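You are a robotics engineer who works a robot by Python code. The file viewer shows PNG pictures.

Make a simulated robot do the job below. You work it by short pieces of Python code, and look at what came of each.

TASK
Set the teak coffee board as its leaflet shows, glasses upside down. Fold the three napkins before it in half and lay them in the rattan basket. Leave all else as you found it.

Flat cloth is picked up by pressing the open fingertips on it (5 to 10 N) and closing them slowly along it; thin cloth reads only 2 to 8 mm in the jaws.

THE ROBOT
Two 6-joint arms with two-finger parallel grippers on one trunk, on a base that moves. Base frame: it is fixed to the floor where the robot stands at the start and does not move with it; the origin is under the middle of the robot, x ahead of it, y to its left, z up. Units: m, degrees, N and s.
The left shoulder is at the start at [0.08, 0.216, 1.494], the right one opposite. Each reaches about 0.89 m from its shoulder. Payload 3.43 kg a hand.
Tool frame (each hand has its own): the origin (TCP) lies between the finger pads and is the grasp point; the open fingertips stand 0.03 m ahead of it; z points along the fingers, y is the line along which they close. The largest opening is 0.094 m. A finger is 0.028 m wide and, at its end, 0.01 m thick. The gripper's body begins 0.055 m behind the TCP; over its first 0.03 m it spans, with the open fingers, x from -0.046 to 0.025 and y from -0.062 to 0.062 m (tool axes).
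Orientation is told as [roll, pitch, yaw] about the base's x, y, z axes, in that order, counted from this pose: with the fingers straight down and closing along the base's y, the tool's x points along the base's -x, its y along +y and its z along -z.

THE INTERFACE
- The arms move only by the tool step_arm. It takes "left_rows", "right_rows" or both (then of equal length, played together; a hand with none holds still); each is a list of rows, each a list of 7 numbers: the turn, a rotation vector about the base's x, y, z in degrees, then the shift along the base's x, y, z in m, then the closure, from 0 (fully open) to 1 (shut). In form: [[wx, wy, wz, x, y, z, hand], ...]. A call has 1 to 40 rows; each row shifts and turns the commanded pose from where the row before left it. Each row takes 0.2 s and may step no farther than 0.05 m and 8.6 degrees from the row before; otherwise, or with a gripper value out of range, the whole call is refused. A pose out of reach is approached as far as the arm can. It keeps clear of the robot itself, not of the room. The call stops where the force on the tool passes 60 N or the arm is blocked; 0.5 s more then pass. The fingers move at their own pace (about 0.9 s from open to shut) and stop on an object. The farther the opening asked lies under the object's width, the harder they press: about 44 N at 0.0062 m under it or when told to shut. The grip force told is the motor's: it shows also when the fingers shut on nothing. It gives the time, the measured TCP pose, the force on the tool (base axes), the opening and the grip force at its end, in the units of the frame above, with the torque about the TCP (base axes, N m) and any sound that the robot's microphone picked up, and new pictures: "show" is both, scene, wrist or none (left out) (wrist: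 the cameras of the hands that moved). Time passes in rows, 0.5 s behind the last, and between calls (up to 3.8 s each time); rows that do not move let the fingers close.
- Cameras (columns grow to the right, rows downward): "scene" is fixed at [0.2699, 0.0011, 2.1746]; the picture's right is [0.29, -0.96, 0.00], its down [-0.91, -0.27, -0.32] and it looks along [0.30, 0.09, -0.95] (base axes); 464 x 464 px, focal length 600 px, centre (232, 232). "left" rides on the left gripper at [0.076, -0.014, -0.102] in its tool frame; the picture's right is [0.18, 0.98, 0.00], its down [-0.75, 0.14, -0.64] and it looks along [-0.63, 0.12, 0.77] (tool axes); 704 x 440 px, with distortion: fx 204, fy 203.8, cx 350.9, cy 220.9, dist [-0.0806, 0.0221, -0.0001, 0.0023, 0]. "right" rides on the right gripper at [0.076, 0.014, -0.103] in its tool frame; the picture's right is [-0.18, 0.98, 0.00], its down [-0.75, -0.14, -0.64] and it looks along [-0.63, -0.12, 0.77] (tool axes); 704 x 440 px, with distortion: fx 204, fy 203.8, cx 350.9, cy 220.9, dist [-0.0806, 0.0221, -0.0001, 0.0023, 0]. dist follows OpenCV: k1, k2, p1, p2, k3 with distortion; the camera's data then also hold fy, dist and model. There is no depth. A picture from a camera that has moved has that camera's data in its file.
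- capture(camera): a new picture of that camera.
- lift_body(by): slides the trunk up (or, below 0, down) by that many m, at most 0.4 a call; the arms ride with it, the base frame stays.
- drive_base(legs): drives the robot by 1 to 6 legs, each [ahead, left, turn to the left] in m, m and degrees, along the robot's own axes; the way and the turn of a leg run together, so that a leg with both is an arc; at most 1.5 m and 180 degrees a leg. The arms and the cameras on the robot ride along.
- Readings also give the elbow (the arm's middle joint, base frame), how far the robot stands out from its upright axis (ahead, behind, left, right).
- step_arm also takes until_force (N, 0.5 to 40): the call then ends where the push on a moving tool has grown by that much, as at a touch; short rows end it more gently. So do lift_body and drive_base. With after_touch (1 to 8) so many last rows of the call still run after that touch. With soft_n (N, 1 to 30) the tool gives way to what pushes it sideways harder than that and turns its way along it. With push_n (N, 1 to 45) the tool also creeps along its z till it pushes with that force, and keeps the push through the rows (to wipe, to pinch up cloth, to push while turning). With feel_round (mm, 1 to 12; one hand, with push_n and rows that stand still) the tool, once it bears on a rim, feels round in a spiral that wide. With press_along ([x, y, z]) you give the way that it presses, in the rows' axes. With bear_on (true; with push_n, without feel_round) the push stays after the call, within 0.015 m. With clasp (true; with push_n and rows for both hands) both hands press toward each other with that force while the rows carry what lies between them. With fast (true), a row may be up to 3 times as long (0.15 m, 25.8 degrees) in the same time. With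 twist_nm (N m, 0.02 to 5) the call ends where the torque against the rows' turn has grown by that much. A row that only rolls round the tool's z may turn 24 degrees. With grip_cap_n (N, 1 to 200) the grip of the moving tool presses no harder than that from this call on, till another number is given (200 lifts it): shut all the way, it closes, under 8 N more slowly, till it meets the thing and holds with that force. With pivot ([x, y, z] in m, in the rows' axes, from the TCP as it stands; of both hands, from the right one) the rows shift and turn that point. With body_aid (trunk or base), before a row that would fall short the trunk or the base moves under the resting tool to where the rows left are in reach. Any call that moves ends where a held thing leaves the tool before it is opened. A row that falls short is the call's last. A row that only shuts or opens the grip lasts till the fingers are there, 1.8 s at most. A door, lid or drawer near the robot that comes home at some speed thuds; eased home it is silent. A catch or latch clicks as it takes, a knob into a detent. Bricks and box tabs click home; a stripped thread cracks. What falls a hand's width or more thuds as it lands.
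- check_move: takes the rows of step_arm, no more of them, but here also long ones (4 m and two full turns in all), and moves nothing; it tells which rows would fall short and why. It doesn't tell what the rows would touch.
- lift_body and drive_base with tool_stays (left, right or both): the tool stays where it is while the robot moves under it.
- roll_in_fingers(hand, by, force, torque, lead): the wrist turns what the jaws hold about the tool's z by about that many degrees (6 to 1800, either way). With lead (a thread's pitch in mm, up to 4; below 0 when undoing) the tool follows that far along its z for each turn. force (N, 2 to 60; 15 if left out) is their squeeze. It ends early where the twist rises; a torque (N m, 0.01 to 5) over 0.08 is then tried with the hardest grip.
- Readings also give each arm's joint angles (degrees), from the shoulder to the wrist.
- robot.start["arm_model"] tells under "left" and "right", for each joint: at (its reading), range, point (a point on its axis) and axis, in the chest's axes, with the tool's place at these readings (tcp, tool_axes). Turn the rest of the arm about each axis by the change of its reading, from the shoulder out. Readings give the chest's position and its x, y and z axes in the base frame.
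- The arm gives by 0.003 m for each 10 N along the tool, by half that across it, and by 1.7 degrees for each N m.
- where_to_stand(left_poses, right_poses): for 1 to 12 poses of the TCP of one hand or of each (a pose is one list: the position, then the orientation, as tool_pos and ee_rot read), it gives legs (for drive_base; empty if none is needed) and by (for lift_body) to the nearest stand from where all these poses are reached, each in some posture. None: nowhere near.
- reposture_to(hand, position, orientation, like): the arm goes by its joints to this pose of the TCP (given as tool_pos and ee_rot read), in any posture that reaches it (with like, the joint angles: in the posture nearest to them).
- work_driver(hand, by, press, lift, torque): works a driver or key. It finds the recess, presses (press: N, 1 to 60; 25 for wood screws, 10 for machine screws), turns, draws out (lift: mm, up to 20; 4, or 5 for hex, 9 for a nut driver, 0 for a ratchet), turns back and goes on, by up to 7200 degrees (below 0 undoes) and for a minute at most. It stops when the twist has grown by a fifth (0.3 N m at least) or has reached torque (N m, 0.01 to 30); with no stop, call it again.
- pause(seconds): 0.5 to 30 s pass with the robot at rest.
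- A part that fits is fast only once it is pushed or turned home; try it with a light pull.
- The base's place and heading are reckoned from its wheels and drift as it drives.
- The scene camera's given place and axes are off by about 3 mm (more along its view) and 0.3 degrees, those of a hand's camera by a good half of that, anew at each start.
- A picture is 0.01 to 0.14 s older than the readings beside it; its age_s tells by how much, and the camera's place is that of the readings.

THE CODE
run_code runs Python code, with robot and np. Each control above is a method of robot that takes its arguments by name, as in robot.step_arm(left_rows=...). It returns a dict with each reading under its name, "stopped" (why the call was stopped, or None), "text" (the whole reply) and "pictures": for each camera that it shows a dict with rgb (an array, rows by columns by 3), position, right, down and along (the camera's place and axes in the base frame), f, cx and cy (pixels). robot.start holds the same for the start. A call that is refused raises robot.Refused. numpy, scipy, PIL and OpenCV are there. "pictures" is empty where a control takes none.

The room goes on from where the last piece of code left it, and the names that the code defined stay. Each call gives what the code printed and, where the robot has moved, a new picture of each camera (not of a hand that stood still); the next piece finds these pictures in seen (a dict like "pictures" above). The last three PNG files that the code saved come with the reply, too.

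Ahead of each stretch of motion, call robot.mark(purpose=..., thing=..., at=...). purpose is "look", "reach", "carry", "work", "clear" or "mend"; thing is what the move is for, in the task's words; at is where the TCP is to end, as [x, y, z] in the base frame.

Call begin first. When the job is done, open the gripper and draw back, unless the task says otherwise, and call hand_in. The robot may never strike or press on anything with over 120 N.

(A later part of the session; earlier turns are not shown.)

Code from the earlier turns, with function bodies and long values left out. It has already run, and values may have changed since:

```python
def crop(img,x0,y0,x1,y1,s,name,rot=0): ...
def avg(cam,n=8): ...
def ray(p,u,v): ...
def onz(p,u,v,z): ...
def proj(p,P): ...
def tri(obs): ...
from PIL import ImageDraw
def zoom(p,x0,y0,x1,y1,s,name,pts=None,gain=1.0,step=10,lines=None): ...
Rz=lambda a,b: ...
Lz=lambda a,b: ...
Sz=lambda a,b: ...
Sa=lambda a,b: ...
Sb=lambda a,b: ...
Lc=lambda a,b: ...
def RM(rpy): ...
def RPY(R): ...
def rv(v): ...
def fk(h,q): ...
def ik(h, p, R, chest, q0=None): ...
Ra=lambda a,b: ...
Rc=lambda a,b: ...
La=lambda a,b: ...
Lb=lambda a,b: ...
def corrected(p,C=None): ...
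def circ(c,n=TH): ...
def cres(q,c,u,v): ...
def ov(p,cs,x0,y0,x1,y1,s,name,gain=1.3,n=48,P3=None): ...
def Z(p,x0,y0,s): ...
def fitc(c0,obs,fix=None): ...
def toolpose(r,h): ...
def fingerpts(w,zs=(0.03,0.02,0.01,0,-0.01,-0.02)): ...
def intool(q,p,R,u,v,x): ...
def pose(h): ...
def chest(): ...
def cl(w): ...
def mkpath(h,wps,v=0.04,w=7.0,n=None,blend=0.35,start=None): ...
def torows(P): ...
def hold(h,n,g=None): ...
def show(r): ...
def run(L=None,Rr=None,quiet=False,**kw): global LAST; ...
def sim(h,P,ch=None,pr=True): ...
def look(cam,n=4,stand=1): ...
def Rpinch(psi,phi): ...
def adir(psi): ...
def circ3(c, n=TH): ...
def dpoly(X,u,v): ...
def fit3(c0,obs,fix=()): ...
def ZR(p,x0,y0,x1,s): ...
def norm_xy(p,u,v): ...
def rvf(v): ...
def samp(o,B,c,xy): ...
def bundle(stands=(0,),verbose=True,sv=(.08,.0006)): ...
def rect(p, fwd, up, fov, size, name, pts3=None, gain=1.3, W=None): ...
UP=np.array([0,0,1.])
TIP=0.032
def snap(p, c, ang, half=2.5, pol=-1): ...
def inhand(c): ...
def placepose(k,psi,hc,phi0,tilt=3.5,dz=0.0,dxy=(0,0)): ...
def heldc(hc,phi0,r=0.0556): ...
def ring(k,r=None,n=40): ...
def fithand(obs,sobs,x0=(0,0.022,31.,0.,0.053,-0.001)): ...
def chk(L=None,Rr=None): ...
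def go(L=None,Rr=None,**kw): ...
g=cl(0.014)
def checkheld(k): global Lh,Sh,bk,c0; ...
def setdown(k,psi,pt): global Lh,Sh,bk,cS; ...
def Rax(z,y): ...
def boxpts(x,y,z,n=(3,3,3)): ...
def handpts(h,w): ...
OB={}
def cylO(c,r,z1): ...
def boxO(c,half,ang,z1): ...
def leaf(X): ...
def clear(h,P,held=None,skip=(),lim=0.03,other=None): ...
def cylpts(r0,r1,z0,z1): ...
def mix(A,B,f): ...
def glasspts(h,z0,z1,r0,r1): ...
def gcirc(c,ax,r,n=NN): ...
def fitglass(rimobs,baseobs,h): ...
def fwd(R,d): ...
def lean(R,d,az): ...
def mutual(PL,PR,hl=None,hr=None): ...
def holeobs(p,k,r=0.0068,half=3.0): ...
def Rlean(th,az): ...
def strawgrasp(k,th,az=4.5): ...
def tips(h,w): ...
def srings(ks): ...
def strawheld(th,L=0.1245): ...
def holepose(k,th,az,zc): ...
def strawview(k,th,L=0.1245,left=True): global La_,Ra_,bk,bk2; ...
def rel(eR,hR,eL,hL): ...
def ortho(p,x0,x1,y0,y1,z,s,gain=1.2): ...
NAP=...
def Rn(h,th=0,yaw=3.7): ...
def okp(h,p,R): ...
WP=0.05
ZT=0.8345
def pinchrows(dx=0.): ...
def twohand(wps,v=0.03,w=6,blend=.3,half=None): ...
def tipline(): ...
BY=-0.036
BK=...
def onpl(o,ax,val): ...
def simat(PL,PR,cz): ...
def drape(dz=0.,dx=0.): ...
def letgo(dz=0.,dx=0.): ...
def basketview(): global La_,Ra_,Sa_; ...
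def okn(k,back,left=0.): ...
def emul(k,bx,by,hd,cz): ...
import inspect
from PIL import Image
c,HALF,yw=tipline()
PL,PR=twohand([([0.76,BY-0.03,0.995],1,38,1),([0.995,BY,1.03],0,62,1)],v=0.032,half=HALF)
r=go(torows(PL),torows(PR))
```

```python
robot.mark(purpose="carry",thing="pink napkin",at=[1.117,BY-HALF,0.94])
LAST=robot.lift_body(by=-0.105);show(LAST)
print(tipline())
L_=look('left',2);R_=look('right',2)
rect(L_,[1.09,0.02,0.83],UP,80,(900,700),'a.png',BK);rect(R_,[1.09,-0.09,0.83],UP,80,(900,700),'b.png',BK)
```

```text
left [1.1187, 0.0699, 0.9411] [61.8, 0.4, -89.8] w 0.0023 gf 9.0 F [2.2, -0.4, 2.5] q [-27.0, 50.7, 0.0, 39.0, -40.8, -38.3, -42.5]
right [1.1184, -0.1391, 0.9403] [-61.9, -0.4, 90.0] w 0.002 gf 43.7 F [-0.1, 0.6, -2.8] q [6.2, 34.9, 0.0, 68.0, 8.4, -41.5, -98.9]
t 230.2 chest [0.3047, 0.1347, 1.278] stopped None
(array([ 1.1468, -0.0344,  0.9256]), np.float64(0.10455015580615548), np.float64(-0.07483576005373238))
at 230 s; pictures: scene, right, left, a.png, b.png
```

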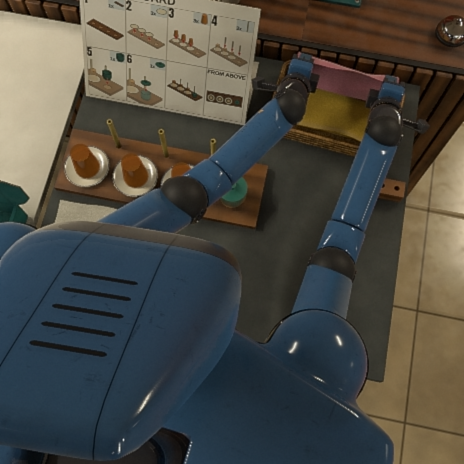

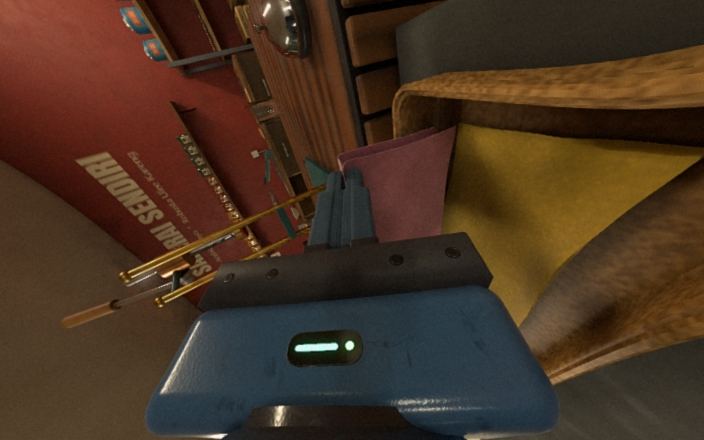

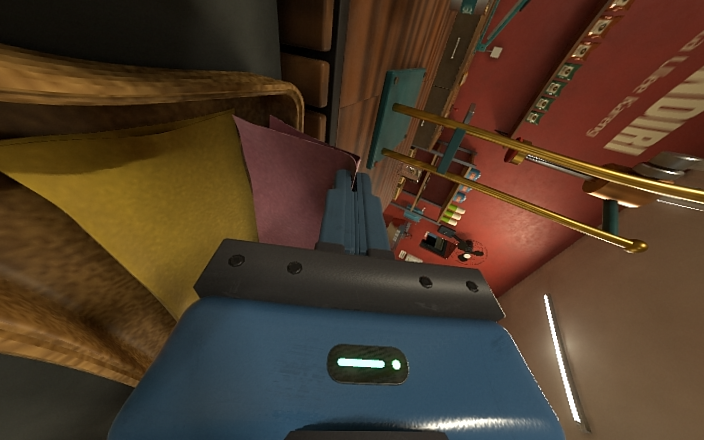

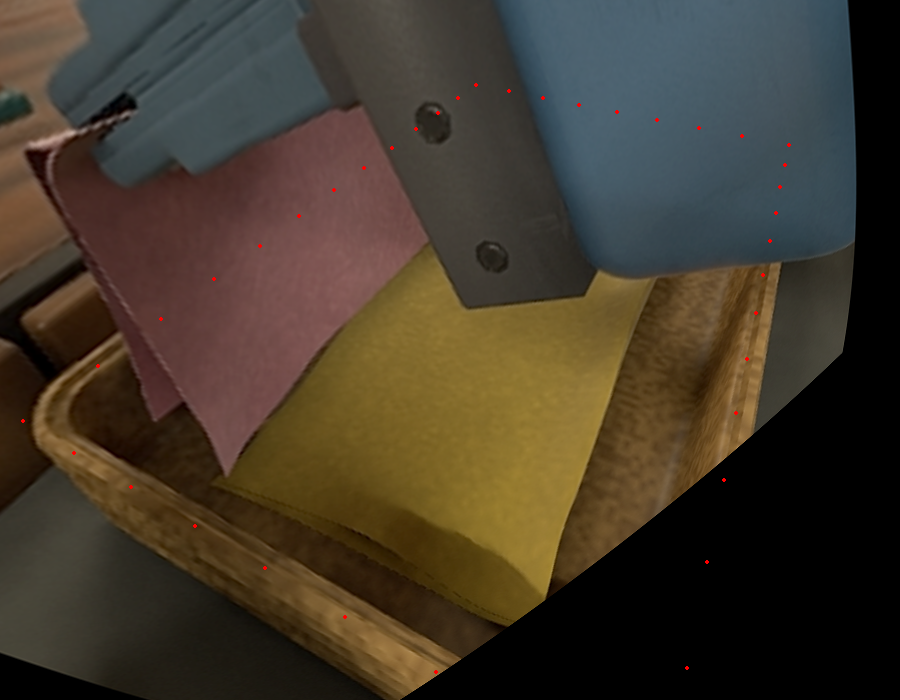

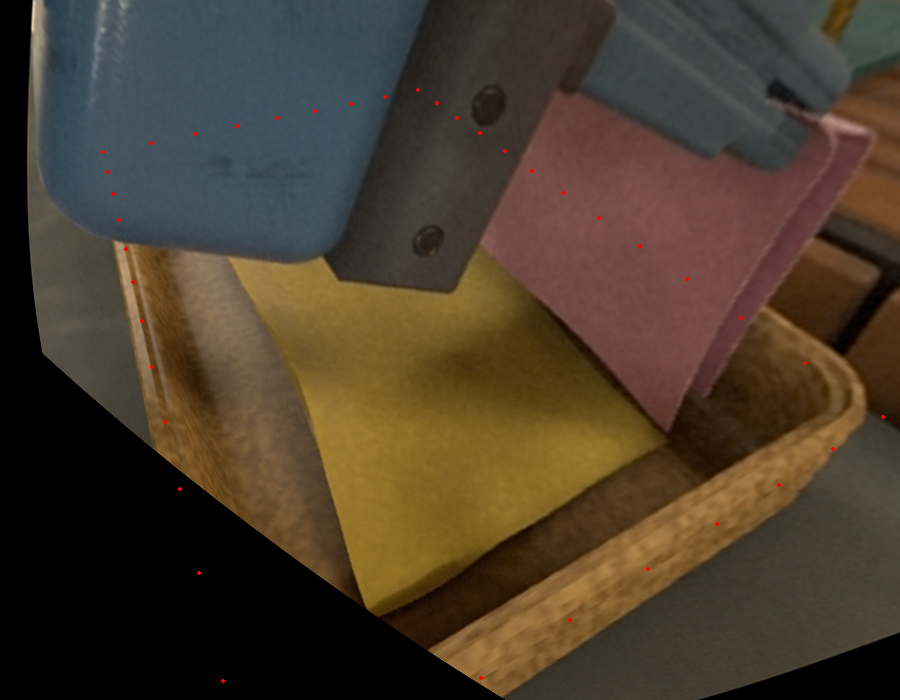

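```python
dz,dx=0.007,0.004
PL,PR=drape(dz,dx)
sim('left',PL);sim('right',PR);clear('left',PL);clear('right',PR)
robot.mark(purpose="carry",thing="pink napkin",at=[float(x) for x in PR[-1][0]])
go(torows(PL),torows(PR))
L_=look('left',2);R_=look('right',2)
rect(L_,[1.08,0.05,0.82],UP,80,(900,700),'a.png');rect(R_,[1.08,-0.12,0.82],UP,80,(900,700),'b.png')
```

```text
left 12 rows; err 0.0 elbow z 1.051 max dq 4 end q [-27.  49.  40. -15. -63. -59.] min [-28.  45.  39. -41. -63. -59.] max [-27.  51.  49. -15. -38. -42.]
right 12 rows; err 0.0 elbow z 0.989 max dq 4 end q [  6.  34.  69.   3. -73. -96.] min [  6.  32.  68.   3. -73. -99.] max [  6.  35.  74.   8. -41. -96.]
left {'table': (0.024, 12), 'basket': (0.018, 12)}
right {'table': (0.024, 12), 'basket': (0.018, 12)}
left [1.0348, 0.0684, 0.8529] [30.0, -0.1, -89.9] w 0.0023 gf 8.1 F [0.8, 0.0, 0.4] q [-27.3, 49.1, 0.0, 40.8, -14.8, -63.4, -59.1]
right [1.035, -0.1404, 0.8526] [-29.8, 0.1, 90.1] w 0.002 gf 44.6 F [-0.9, 1.3, -2.5] q [6.3, 33.9, 0.0, 68.7, 3.2, -72.9, -96.4]
t 233.1 chest [0.3051, 0.1345, 1.2779] stopped None
>> left joints allow a turn about the tool's z of: [110.0, -230.0]
>> right joints allow a turn about the tool's z of: [260.0, -70.0]
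at 233 s; pictures: scene, right, left, a.png, b.png
```

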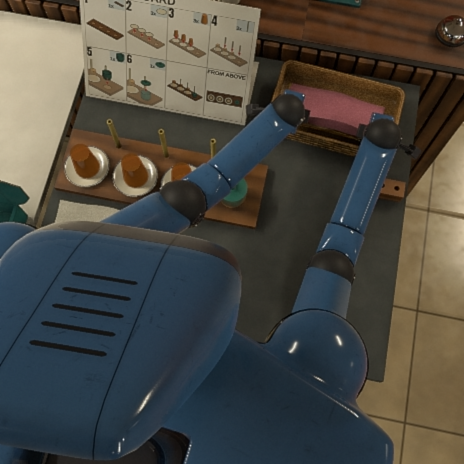

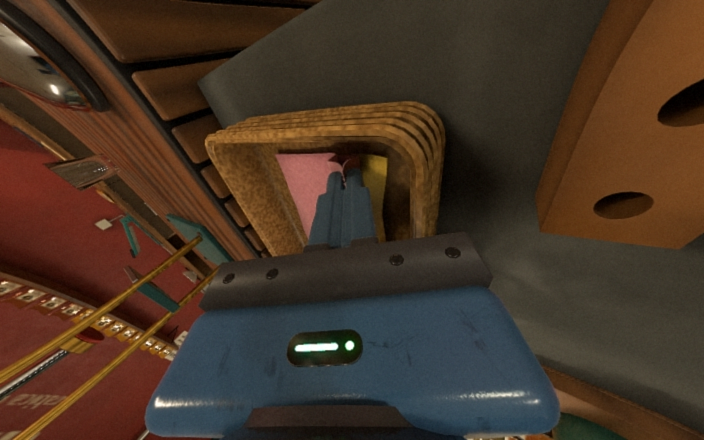

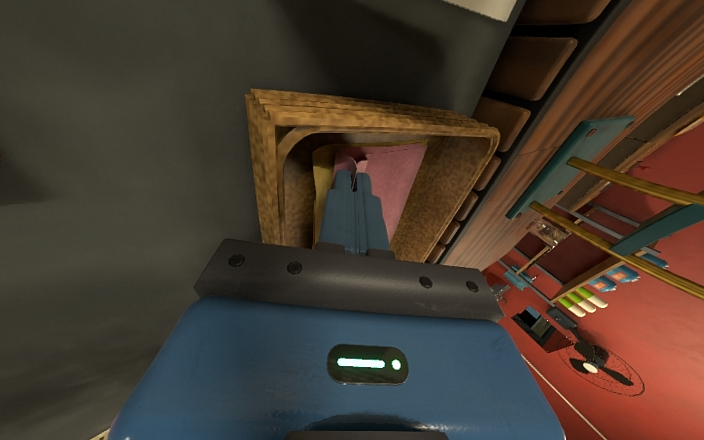

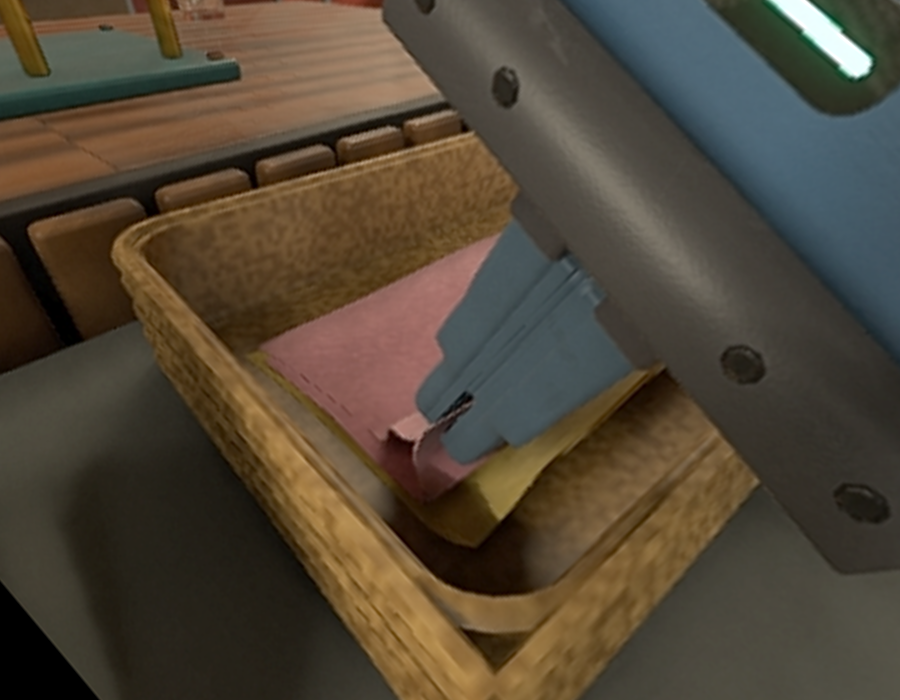

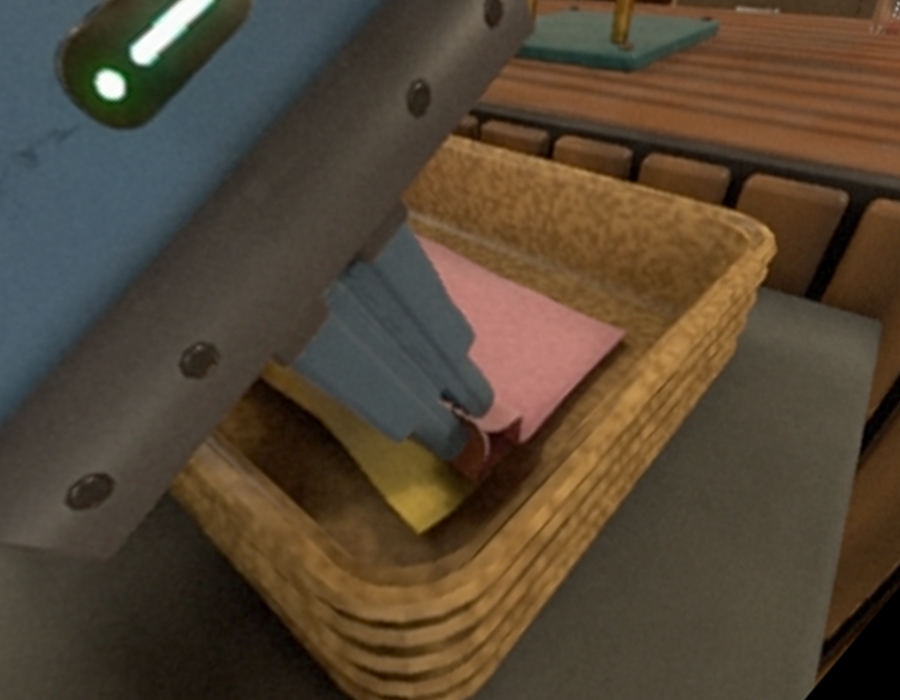

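```python
letgo(0.007,0.002)
basketview()
```

```text
left [1.0091, 0.0685, 0.9146] [24.2, 0.0, -90.4] w 0.0172 gf 0.0 F [1.0, 0.6, 0.5] q [-27.6, 47.5, 0.0, 56.6, -10.9, -82.4, -63.5]
right [1.0084, -0.1406, 0.9145] [-24.0, 0.0, 90.1] w 0.0168 gf 0.0 F [1.0, 1.8, -1.2] q [6.4, 35.2, 0.0, 79.5, 2.6, -90.8, -95.9]
t 237.1 chest [0.305, 0.1345, 1.278] stopped None
>> left joints allow a turn about the tool's z of: [100.0, -230.0]
>> right joints allow a turn about the tool's z of: [260.0, -70.0]
at 237 s; pictures: scene, right, left, a.png, b.png, c.png
```

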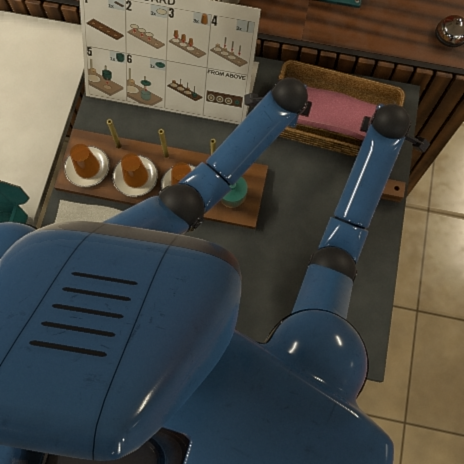

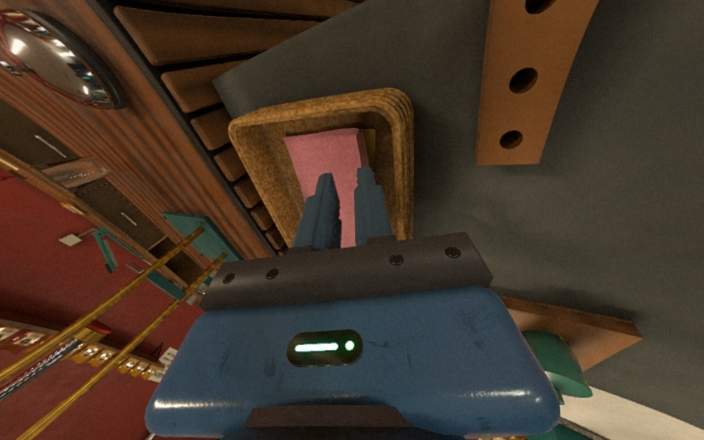

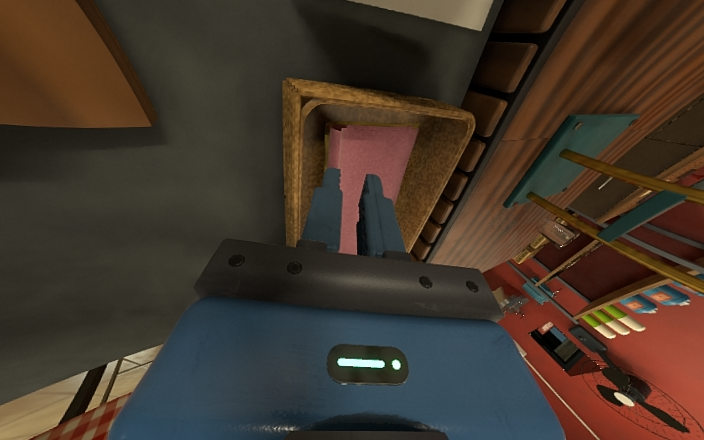

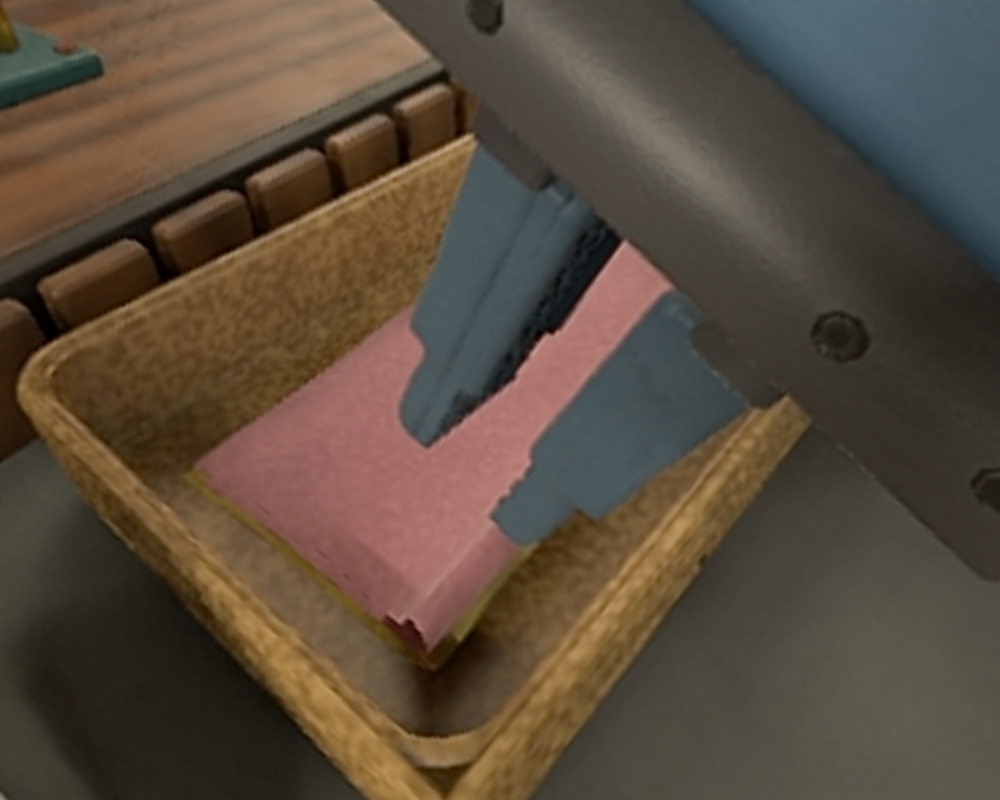

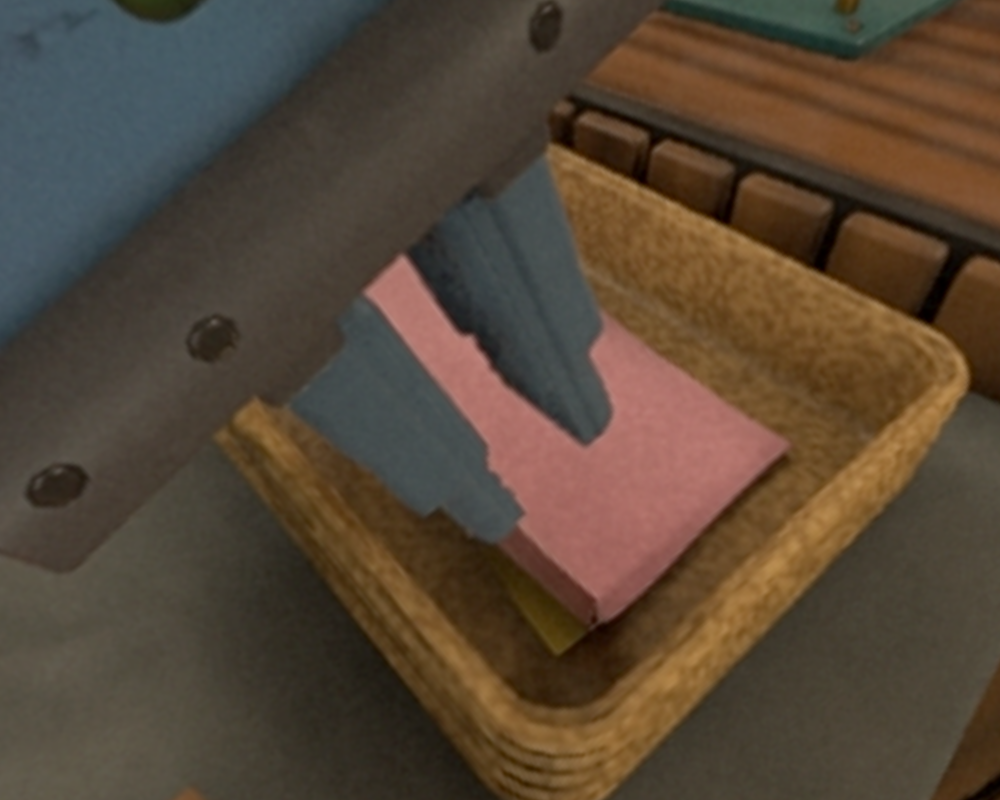

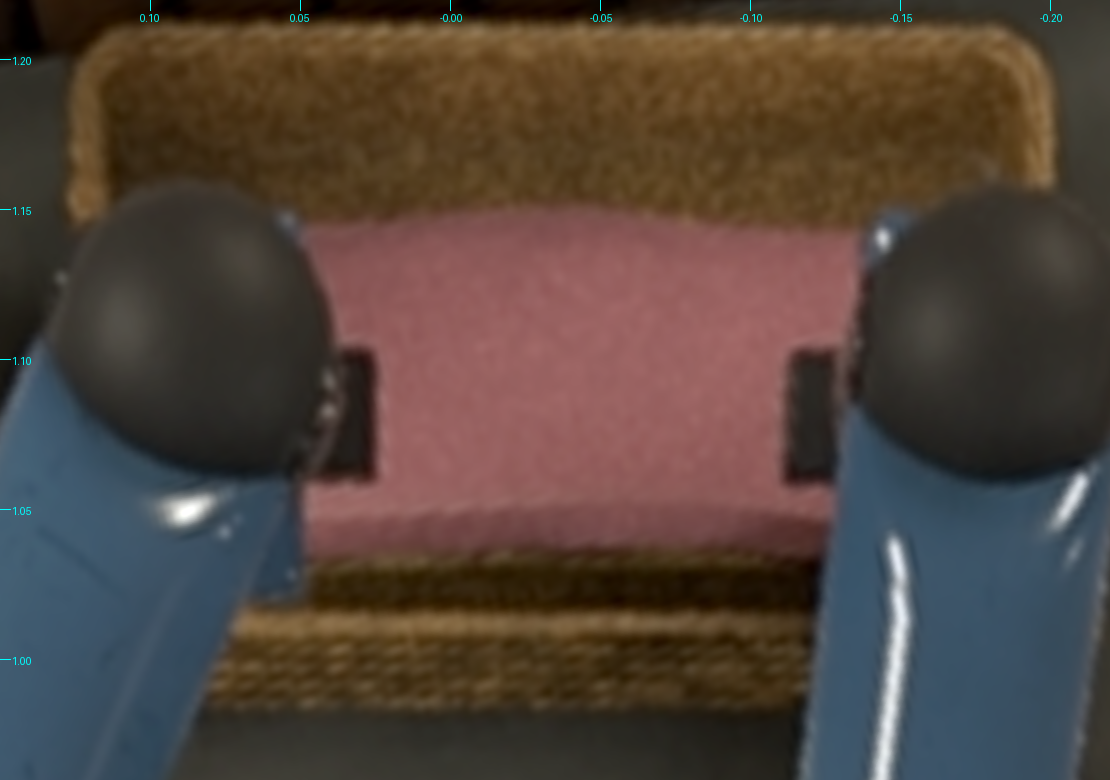

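```python
robot.mark(purpose="reach",thing="white napkin",at=[0.5615,0.310,0.8345])
LAST=robot.lift_body(by=0.105)
print(LAST['stopped'])
LAST=robot.drive_base(legs=[[-0.20,0,0]]);show(LAST)
L_=look('left',2);R_=look('right',2);S_=look('scene',5)
ims=[]
for p in (L_,R_,S_):
    im=ortho(p,0.39,0.73,0.25,0.59,0.799,1500);d=ImageDraw.Draw(im)
    for xy in NAP['white']:
        u=(0.59-xy[1])*1500;v=(0.73-xy[0])*1500;d.ellipse([u-3,v-3,u+3,v+3],outline=(255,0,0))
    ims.append(im)
W=Image.new('RGB',(sum(i.width for i in ims),ims[0].height));x=0
for i in ims: W.paste(i,(x,0));x+=i.width
W.save('a.png')
```

```text
None
left [0.8094, 0.0687, 1.0199] [24.3, 0.0, -90.4] w 0.0172 gf 0.0 F [0.9, 0.8, 1.5] q [-27.5, 47.5, 0.0, 56.6, -10.9, -82.3, -63.5]
right [0.8087, -0.1404, 1.0204] [-24.2, -0.1, 89.6] w 0.0168 gf 0.0 F [0.4, 0.1, -3.1] q [6.3, 35.1, 0.0, 79.5, 2.5, -90.6, -95.3]
t 241.1 chest [0.1048, 0.135, 1.383] stopped None
at 241 s; pictures: scene, right, left, a.png
```

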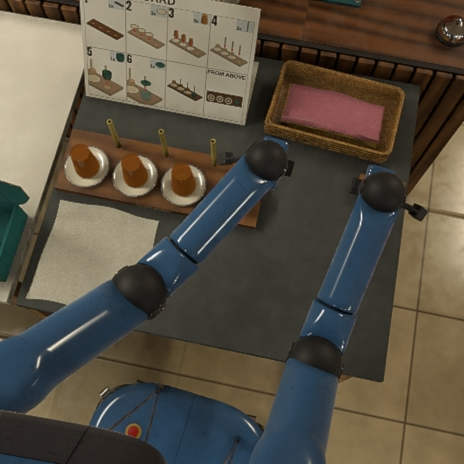

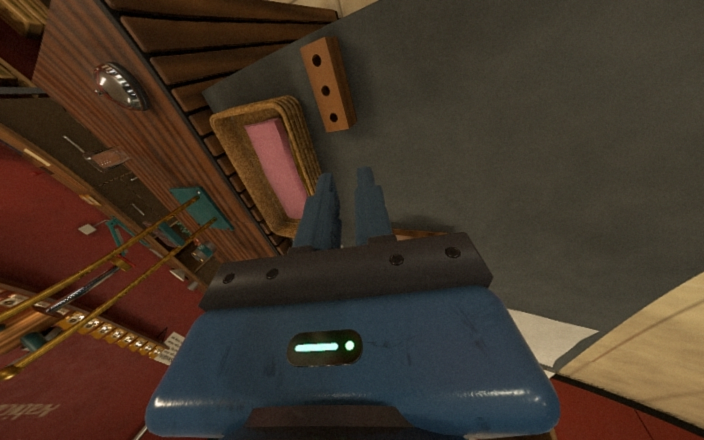

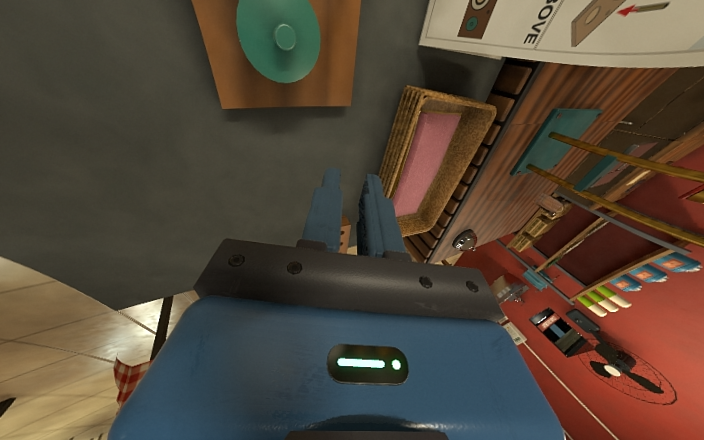

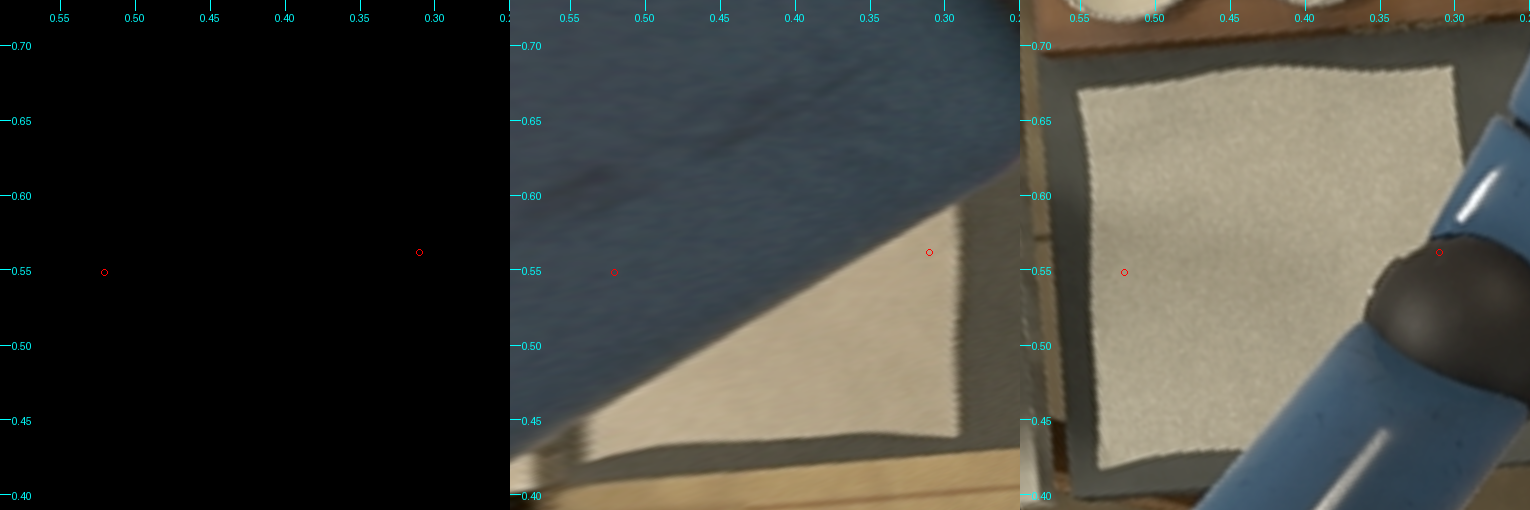

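```python
print(LAST['text'][:200])
S_=look('scene',5)
q=corrected(S_)
for z in (0.5,0.7,0.8,0.9,1.0):
    print(z,[np.round(onz(q,uv,z),3) for uv in ((28,212),(20,187),(5,280))])
Image.fromarray(np.clip(S_['rgb'],0,255).astype(np.uint8)).crop((0,120,160,360)).resize((640,960),Image.LANCZOS).save('a.png')
cm=(NAP['white'][0]+NAP['white'][1])/2;hw=np.linalg.norm(NAP['white'][0]-NAP['white'][1])/2
g=cl(WP)
PL,PR=twohand([([0.66,0.13,0.99],2,22,g),([0.585,cm[1]-0.06,0.955],3.6,12,g),([cm[0]+0.004,cm[1],0.90],3.6,4,g)],v=0.036,half=hw)
sim('left',PL);sim('right',PR);clear('left',PL,lim=0.08);clear('right',PR,lim=0.08);mutual(PL,PR)
print(robot.check_move(left_rows=torows(PL),right_rows=torows(PR))['text'][:600])
```

```text
time_s: 241.1
left_tool_pos: [0.8094, 0.0687, 1.0199]
left_ee_rot: [24.3, 0.0, -90.4]
left_wrist_force: [0.9, 0.8, 1.5]
left_moment: [0.12, 0.23, -0.03]
left_width: 0.0172
left_gripper_force: 0.0
left
Traceback (most recent call last):
  File "code97", line 5, in <module>
    print(z,[np.round(onz(q,uv,z),3) for uv in ((28,212),(20,187),(5,280))])
                      ~~~^^^^^^^^
TypeError: onz() missing 1 required positional argument: 'z'
at 241 s; pictures: none, as the robot has not moved
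```

```python
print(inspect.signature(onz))
for z in (0.5,0.7,0.8,0.9,1.0):
    print(z,[np.round(onz(q,*uv,z),3) for uv in ((28,212),(20,187),(5,280))])
Image.fromarray(np.clip(S_['rgb'],0,255).astype(np.uint8)).crop((0,120,160,360)).resize((640,960),Image.LANCZOS).save('a.png')
cm=(NAP['white'][0]+NAP['white'][1])/2;hw=np.linalg.norm(NAP['white'][0]-NAP['white'][1])/2
g=cl(WP)
PL,PR=twohand([([0.66,0.13,0.99],2,22,g),([0.585,cm[1]-0.06,0.955],3.6,12,g),([cm[0]+0.004,cm[1],0.90],3.6,4,g)],v=0.036,half=hw)
sim('left',PL);sim('right',PR);clear('left',PL,lim=0.08);clear('right',PR,lim=0.08);mutual(PL,PR)
print(robot.check_move(left_rows=torows(PL),right_rows=torows(PR))['text'][:600])
```

```text
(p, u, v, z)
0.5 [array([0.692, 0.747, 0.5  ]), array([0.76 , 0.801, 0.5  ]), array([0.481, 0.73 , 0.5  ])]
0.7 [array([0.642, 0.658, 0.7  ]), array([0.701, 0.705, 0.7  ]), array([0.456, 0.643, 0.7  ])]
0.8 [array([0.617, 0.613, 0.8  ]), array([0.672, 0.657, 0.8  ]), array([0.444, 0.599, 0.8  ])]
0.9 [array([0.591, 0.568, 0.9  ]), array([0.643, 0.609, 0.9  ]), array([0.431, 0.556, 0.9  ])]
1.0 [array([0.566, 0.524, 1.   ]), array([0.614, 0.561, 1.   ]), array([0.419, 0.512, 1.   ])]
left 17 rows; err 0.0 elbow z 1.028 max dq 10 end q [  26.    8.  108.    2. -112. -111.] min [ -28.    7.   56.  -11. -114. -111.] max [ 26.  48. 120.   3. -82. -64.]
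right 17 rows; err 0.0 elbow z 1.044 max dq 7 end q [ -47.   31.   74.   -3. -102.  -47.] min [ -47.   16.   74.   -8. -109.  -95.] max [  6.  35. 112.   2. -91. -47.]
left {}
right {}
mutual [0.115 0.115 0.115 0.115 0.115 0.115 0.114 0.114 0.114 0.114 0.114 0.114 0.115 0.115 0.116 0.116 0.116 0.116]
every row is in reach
at 241 s; pictures: scene, a.png
```

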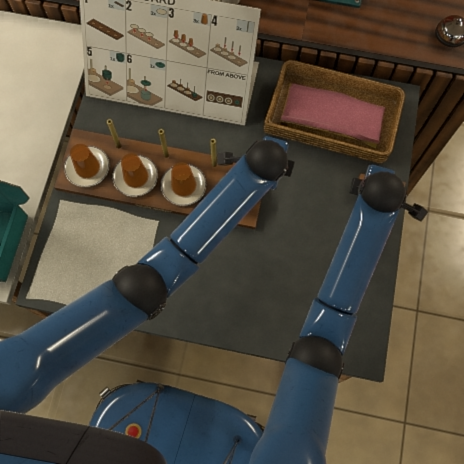

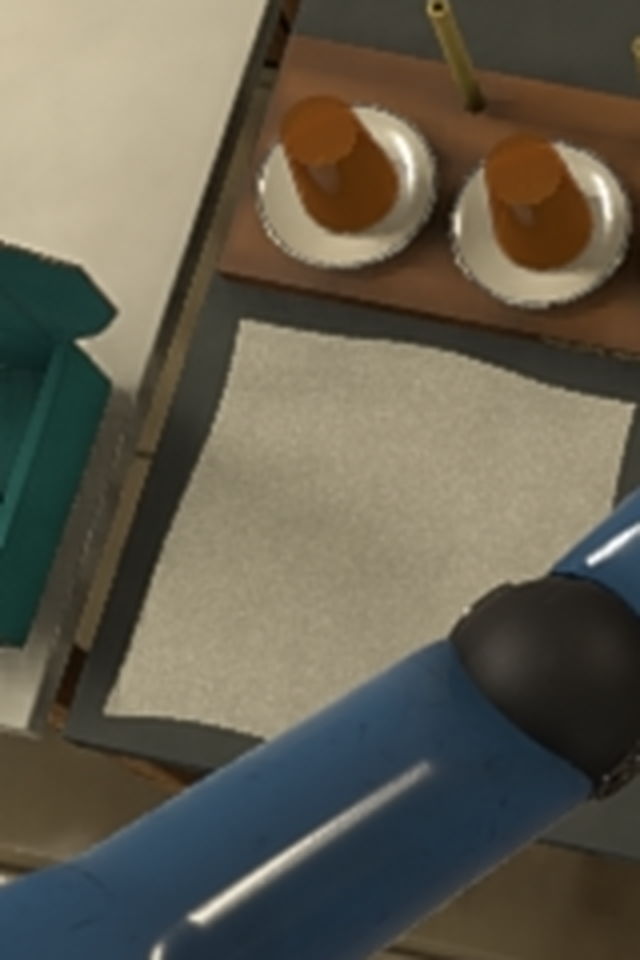

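```python
pics={}
def walk(name,o,depth=0):
    if isinstance(o,dict):
        if 'rgb' in o and 'position' in o: pics[name]=o;return
        if depth<3:
            for k,v in list(o.items()): walk(f'{name}[{k}]',v,depth+1)
    elif isinstance(o,(list,tuple)) and depth<3 and len(o)<100:
        for i,v in enumerate(o): walk(f'{name}[{i}]',v,depth+1)
for k,v in list(globals().items()):
    if k!='pics' and not k.startswith('__'): walk(k,v)
walk('start',robot.start)
seenid=set();cand=[]
for k,p in pics.items():
    if id(p['rgb']) in seenid or p['rgb'].shape[1]!=704: continue
    seenid.add(id(p['rgb']))
    X=np.array([[0.60,0.60,0.86]]);dd=X[0]-np.array(p['position'])
    if dd@np.array(p['along'])/np.linalg.norm(dd)<0.3: continue
    try: uv=proj(p,X)[0]
    except Exception as e: continue
    if 0<uv[0]<704 and 0<uv[1]<440:
        u,v=int(uv[0]),int(uv[1]);print(k,np.round(p['position'],3),np.round(uv),p['rgb'][v,u]);cand.append(k)
```

```text
seen[right] [ 0.754 -0.216  1.107] [476. 371.] [50 59 67]
st[pictures][left] [0.479 0.204 1.17 ] [548. 193.] [30 66 55]
L0 [0.479 0.204 1.17 ] [548. 193.] [32 70 58]
R_ [ 0.754 -0.216  1.107] [476. 371.] [46 53 62]
baso[0][0] [ 0.714 -0.033  1.013] [276.  12.] [13 36 29]
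at 241 s; pictures: none, as the robot has not moved
```

```python
p=pics['L0'];print(p.keys(),p.get('stand'))
im=Image.fromarray(np.clip(255*(p['rgb']/255.)**(1/1.4),0,255).astype(np.uint8))
im.crop((460,110,680,290)).resize((1100,900),Image.LANCZOS).save('a.png')
p=pics['baso[0][0]']
im=Image.fromarray(np.clip(255*(p['rgb']/255.)**(1/1.4),0,255).astype(np.uint8))
im.crop((200,0,400,100)).resize((1200,600),Image.LANCZOS).save('b.png')
```

```text
dict_keys(['position', 'right', 'down', 'along', 'f', 'cx', 'cy', 'fy', 'dist', 'model', 'age_s', 'rgb', 'cam', 'stand', 'vid']) 0
at 241 s; pictures: a.png, b.png
```

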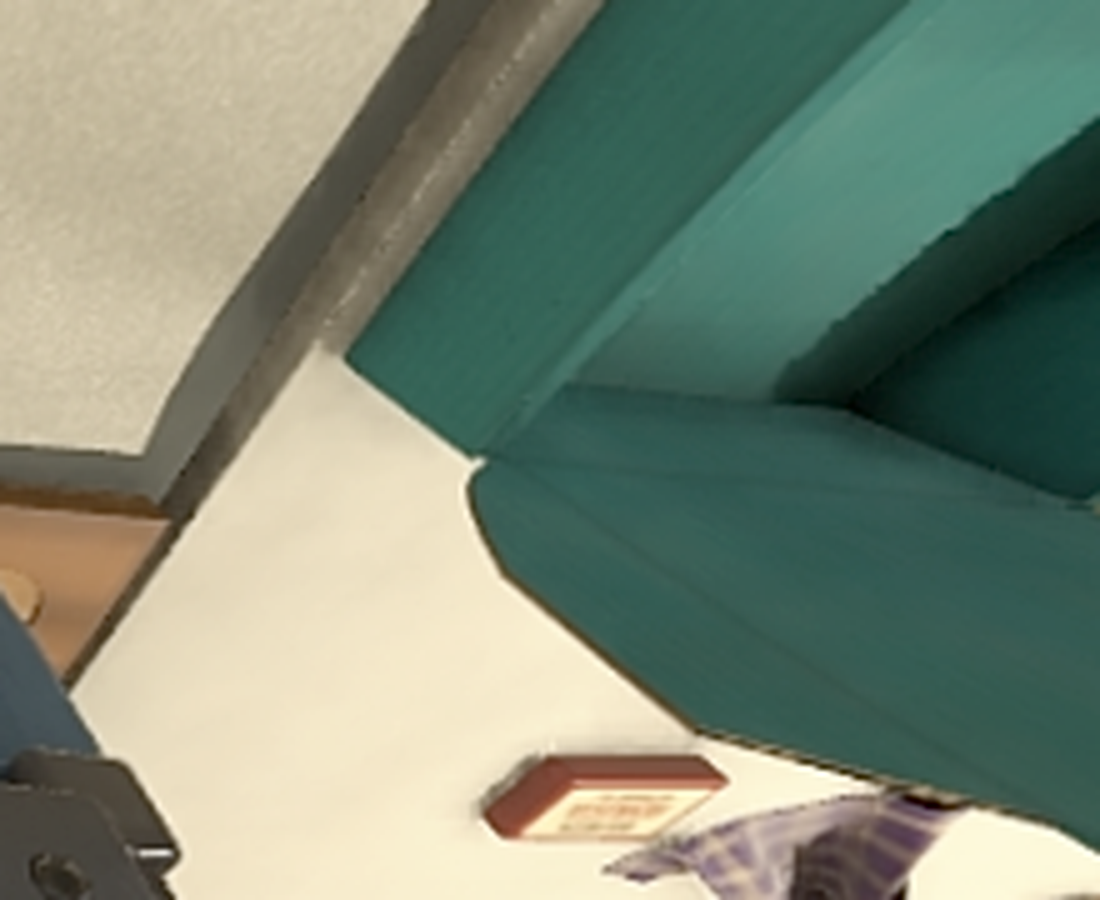

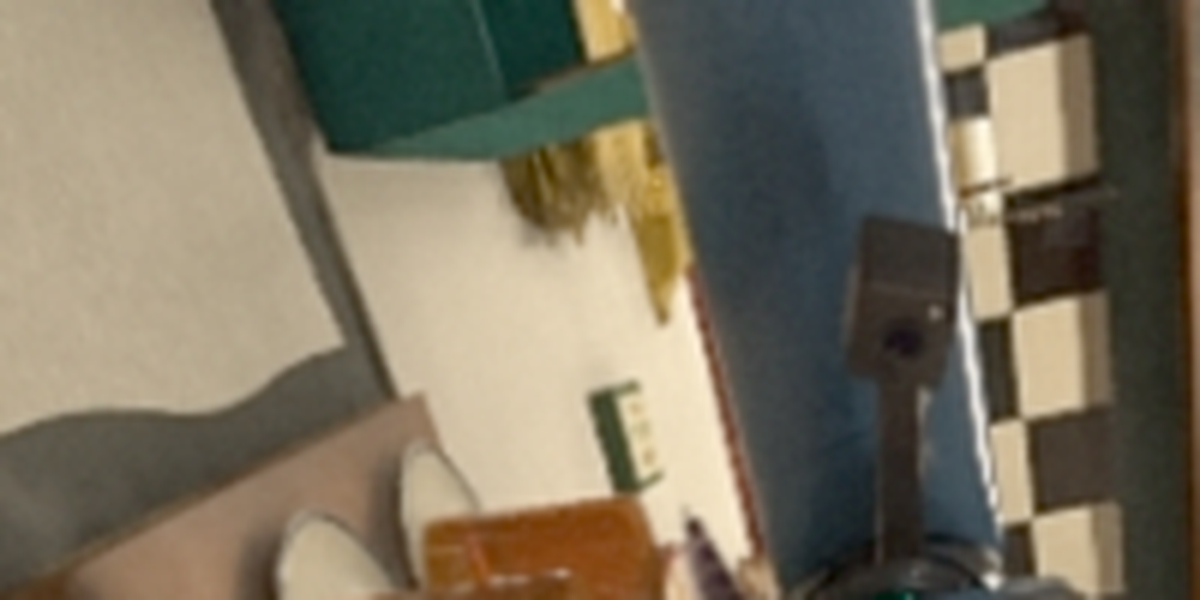

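```python
A_=corrected(pics['L0']);B_=corrected(S_)
def tri2(pa,ua,pb,ub):
    M=np.zeros((3,3));b=np.zeros(3);L=[]
    for p,u in((pa,ua),(pb,ub)):
        o=np.array(p['position']);d=onz(p,u[0]-.5,u[1]-.5,0.0)-o;d/=np.linalg.norm(d);P=np.eye(3)-np.outer(d,d);M+=P;b+=P@o;L.append((o,P))
    X=np.linalg.solve(M,b);return np.round(X,3),round(float(np.linalg.norm(L[0][1]@(X-L[0][0]))),4)
for ua,ub in(((529,181.6),(28,215.5)),((555.6,201.6),(18.3,205)),((561,225),(29.5,198.3)),((599.4,256.4),(20,186.8))):
    print(tri2(A_,ua,B_,ub))
X=handpts('left',WP)@Rn('left',0).T+np.r_[NAP['white'][0],0.831]
for lo,hi in((0.79,0.87),(0.87,0.90),(0.90,0.92),(0.92,0.95),(0.95,1.0),(1.0,1.2)):
    Y=X[(X[:,2]>=lo)&(X[:,2]<hi)]
    if len(Y): print(lo,hi,np.round(Y.min(0),3),np.round(Y.max(0),3))
```

```text
(p, u, v)
(array([0.609, 0.612, 0.798]), 0.001)
(array([0.608, 0.609, 0.875]), 0.0007)
(array([0.612, 0.559, 0.945]), 0.0003)
(array([0.613, 0.56 , 1.007]), 0.0001)
0.79 0.87 [0.506 0.499 0.798] [0.591 0.541 0.858]
0.87 0.9 [0.5   0.471 0.886] [0.598 0.548 0.886]
0.9 0.92 [0.5   0.471 0.916] [0.598 0.621 0.919]
0.92 0.95 [0.503 0.572 0.942] [0.556 0.621 0.942]
0.95 1.0 [0.501 0.471 0.961] [0.597 0.621 0.991]
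1.0 1.2 [0.502 0.473 1.036] [0.595 0.567 1.071]
at 241 s; pictures: none, as the robot has not moved
```

```python
def bxd(lo,hi):
    lo=np.array(lo);hi=np.array(hi)
    return lambda X:np.linalg.norm(np.maximum(np.maximum(lo-X,X-hi),0),axis=1)
OB['tealbox']=bxd([0.42,0.598,0.7],[0.612,0.9,0.877])
_e1=bxd([0.606,0.558,0.93],[0.616,0.9,1.02]);_e2=bxd([0.606,0.575,0.90],[0.616,0.9,0.93]);_e3=bxd([0.606,0.595,0.87],[0.616,0.9,0.90])
OB['teallid']=lambda X:np.minimum(np.minimum(_e1(X),_e2(X)),_e3(X))
def dense(h,P,keys=('tealbox','teallid')):
    out=[]
    for p,R,g in P:
        X=handpts(h,.094*(1-g));a=np.linspace(0,2*np.pi,25)
        X=np.vstack([X]+[np.c_[.047*np.cos(a),.047*np.sin(a),0*a+z] for z in np.linspace(-.09,-.25,9)]+[boxpts((-.046,.025),(-.062,.062),(-.085,-.055),(4,5,2))])@R.T+p
        out.append([OB[k](X).min() for k in keys])
    print(h,keys);print(np.round(np.array(out).T,3))
PL,PR=twohand([([0.65,0.10,0.99],2,21,g),([0.556,cm[1]-0.085,0.945],3.6,9,g),([cm[0]-0.002,cm[1]-0.004,0.865],3.6,3,g),([cm[0],cm[1],ZT-TIP],3.6,0,g)],v=0.034,half=hw)
sim('left',PL);sim('right',PR);clear('left',PL,lim=0.06);clear('right',PR,lim=0.06);dense('left',PL)
print(np.round([p for p,_,_ in PL],3))
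print(robot.check_move(left_rows=torows(PL),right_rows=torows(PR))['text'][:600])
```

```text
left 21 rows; err 4.1 elbow z 1.023 max dq 10 end q [  25.    7.   91.   -0.  -99. -111.] min [ -28.    3.   56.  -11. -115. -111.] max [ 25.  48. 123.   2. -82. -64.]
right 21 rows; err 0.0 elbow z 1.04 max dq 9 end q [-46.  33.  53.   0. -86. -48.] min [ -46.   14.   53.   -7. -112.  -95.] max [  6.  35. 115.   2. -86. -47.]
left {'table': (0.005, 21), 'tealbox': (0.046, 21), 'teallid': (0.015, 21)}
right {'table': (0.005, 21)}
left ('tealbox', 'teallid')
[[0.493 0.483 0.465 0.443 0.422 0.403 0.386 0.369 0.347 0.321 0.296 0.271 0.248 0.222 0.191 0.161 0.13  0.1   0.076 0.061 0.057 0.046]
 [0.413 0.402 0.381 0.357 0.333 0.312 0.292 0.273 0.249 0.22  0.19  0.162 0.136 0.112 0.095 0.082 0.07  0.046 0.024 0.013 0.01  0.014]]
[[0.809 0.069 1.02 ]
 [0.799 0.077 1.02 ]
 [0.778 0.093 1.02 ]
 [0.751 0.114 1.02 ]
 [0.725 0.134 1.02 ]
 [0.699 0.155 1.02 ]
 [0.672 0.176 1.02 ]
 [0.647 0.197 1.019]
 [0.629 0.223 1.016]
 [0.616 0.253 1.011]
 [0.604 0.284 1.005]
 [0.592 0.314 0.999]
 [0.58  0.345 0.993]
 [0.568 0.376 0.988]
 [0.556 0.406 0.982]
 [0.547 0.435 0.971]
 [0.545 0.46  0.951]
 [0.545 0.484 0.928]
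 [0.545 0.505 0.903]
 [0.546 0.517 0.874]
 [0.548 0.519 0.848]
 [0.548 0.52  0.835]]
left hand would fall short: row 14 (row 14: joint 5 at its end (1 is at the shoulder); short by 0.011 m and 1.0 degrees; another posture of the arm reaches the last pose; with body_aid the robot looks for a place from which the rows are in reach)
at 241 s; pictures: scene
```

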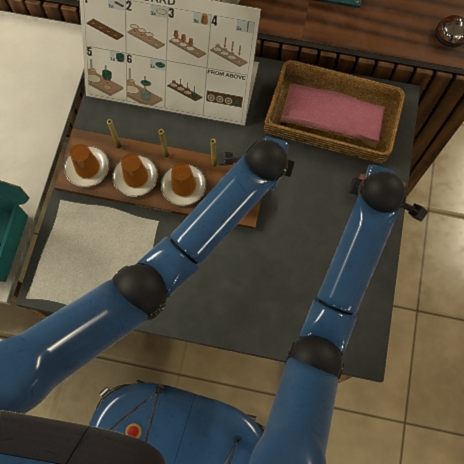

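```python
hw=0.103
cm=np.array([0.5553,0.4135])
PL,PR=twohand([([0.66,0.10,0.97],2,21,g),([0.57,cm[1]-0.12,0.885],3.6,9,g),([cm[0],cm[1]-0.018,0.828],3.6,1.5,g),([cm[0],cm[1],ZT-TIP],3.6,0,g)],v=0.034,half=hw)
sim('left',PL);sim('right',PR);clear('left',PL,lim=0.06);clear('right',PR,lim=0.06);dense('left',PL)
print(np.round([np.r_[a[0],b[0]] for a,b in zip(PL,PR)],3))
print(robot.check_move(left_rows=torows(PL),right_rows=torows(PR))['text'][:600])
```

```text
left 19 rows; err 0.0 elbow z 1.021 max dq 9 end q [  24.    7.   92.   -0.  -99. -111.] min [ -28.    1.   56.  -11. -106. -111.] max [ 24.  48. 115.   1. -82. -64.]
right 19 rows; err 0.0 elbow z 1.037 max dq 10 end q [-46.  33.  52.   0. -86. -48.] min [ -46.   12.   52.   -6. -105.  -95.] max [  6.  35. 111.   2. -86. -48.]
left {'table': (0.005, 19), 'tealbox': (0.046, 19), 'teallid': (0.017, 19)}
right {'table': (0.005, 19)}
left ('tealbox', 'teallid')
[[0.493 0.482 0.462 0.438 0.415 0.394 0.375 0.353 0.327 0.297 0.268 0.239 0.21  0.182 0.154 0.125 0.098 0.073 0.056 0.046]
 [0.413 0.402 0.38  0.354 0.329 0.306 0.285 0.263 0.236 0.206 0.176 0.147 0.121 0.098 0.079 0.062 0.056 0.041 0.021 0.017]]
[[ 0.809  0.069  1.02   0.809 -0.14   1.02 ]
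 [ 0.799  0.077  1.019  0.799 -0.132  1.019]
 [ 0.778  0.094  1.016  0.779 -0.114  1.016]
 [ 0.752  0.116  1.013  0.753 -0.092  1.013]
 [ 0.726  0.137  1.01   0.728 -0.07   1.01 ]
 [ 0.7    0.158  1.007  0.703 -0.048  1.007]
 [ 0.673  0.179  1.003  0.678 -0.026  1.003]
 [ 0.65   0.202  0.998  0.656 -0.002  0.998]
 [ 0.633  0.229  0.989  0.641  0.024  0.988]
 [ 0.62   0.258  0.976  0.629  0.053  0.976]
 [ 0.608  0.286  0.964  0.617  0.082  0.963]
 [ 0.595  0.315  0.951  0.605  0.111  0.951]
 [ 0.582  0.344  0.939  0.593  0.14   0.938]
 [ 0.569  0.373  0.927  0.581  0.168  0.926]
 [ 0.56   0.402  0.913  0.572  0.197  0.912]
 [ 0.555  0.431  0.897  0.568  0.226  0.897]
 [ 0.552  0.461  0.881  0.565  0.256  0.881]
 [ 0.549  0.489  0.863  0.562  0.283  0.863]
 [ 0.548  0.508  0.846  0.561  0.303  0.845]
 [ 0.549  0.516  0.835  0.562  0.311  0.835]]
every row is in reach
at 241 s; pictures: scene
```

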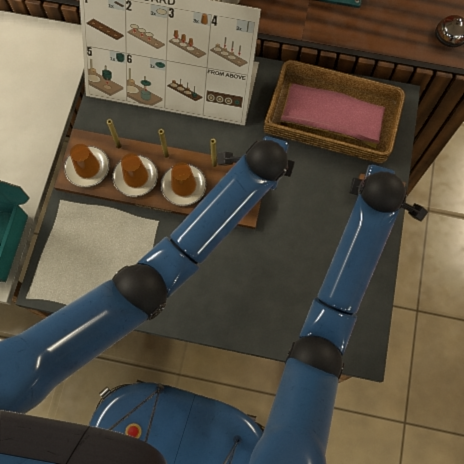

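```python
robot.mark(purpose="reach",thing="white napkin",at=[float(x) for x in PR[-1][0]])
go(torows(PL),torows(PR))
L_=look('left',2);R_=look('right',2);S_=look('scene',5)
Image.fromarray(np.clip(S_['rgb'],0,255).astype(np.uint8)).crop((0,120,200,360)).resize((800,960),Image.LANCZOS).save('b.png')
ims=[]
for h,p in (('left',L_),('right',R_)):
    im=ortho(p,0.39,0.73,0.25,0.59,0.799,1500);ims.append(im)
W=Image.new('RGB',(sum(i.width for i in ims),ims[0].height));x=0
for i in ims: W.paste(i,(x,0));x+=i.width
W.save('a.png')
```

```text
left [0.55, 0.5168, 0.8336] [0.1, -0.1, -86.6] w 0.0495 gf 0.1 F [0.0, 0.4, 0.2] q [24.6, 6.8, 0.0, 91.9, 0.1, -98.6, -111.2]
right [0.5627, 0.3107, 0.8332] [-0.1, 0.1, 93.4] w 0.0498 gf 0.1 F [-1.2, -1.3, -2.5] q [-46.2, 33.1, 0.0, 52.6, -0.1, -85.7, -47.2]
t 245.3 chest [0.1067, 0.1351, 1.3829] stopped None
>> left joints allow a turn about the tool's z of: [60.0, -280.0]
>> right joints allow a turn about the tool's z of: [220.0, -120.0]
at 245 s; pictures: scene, right, left, b.png, a.png
```

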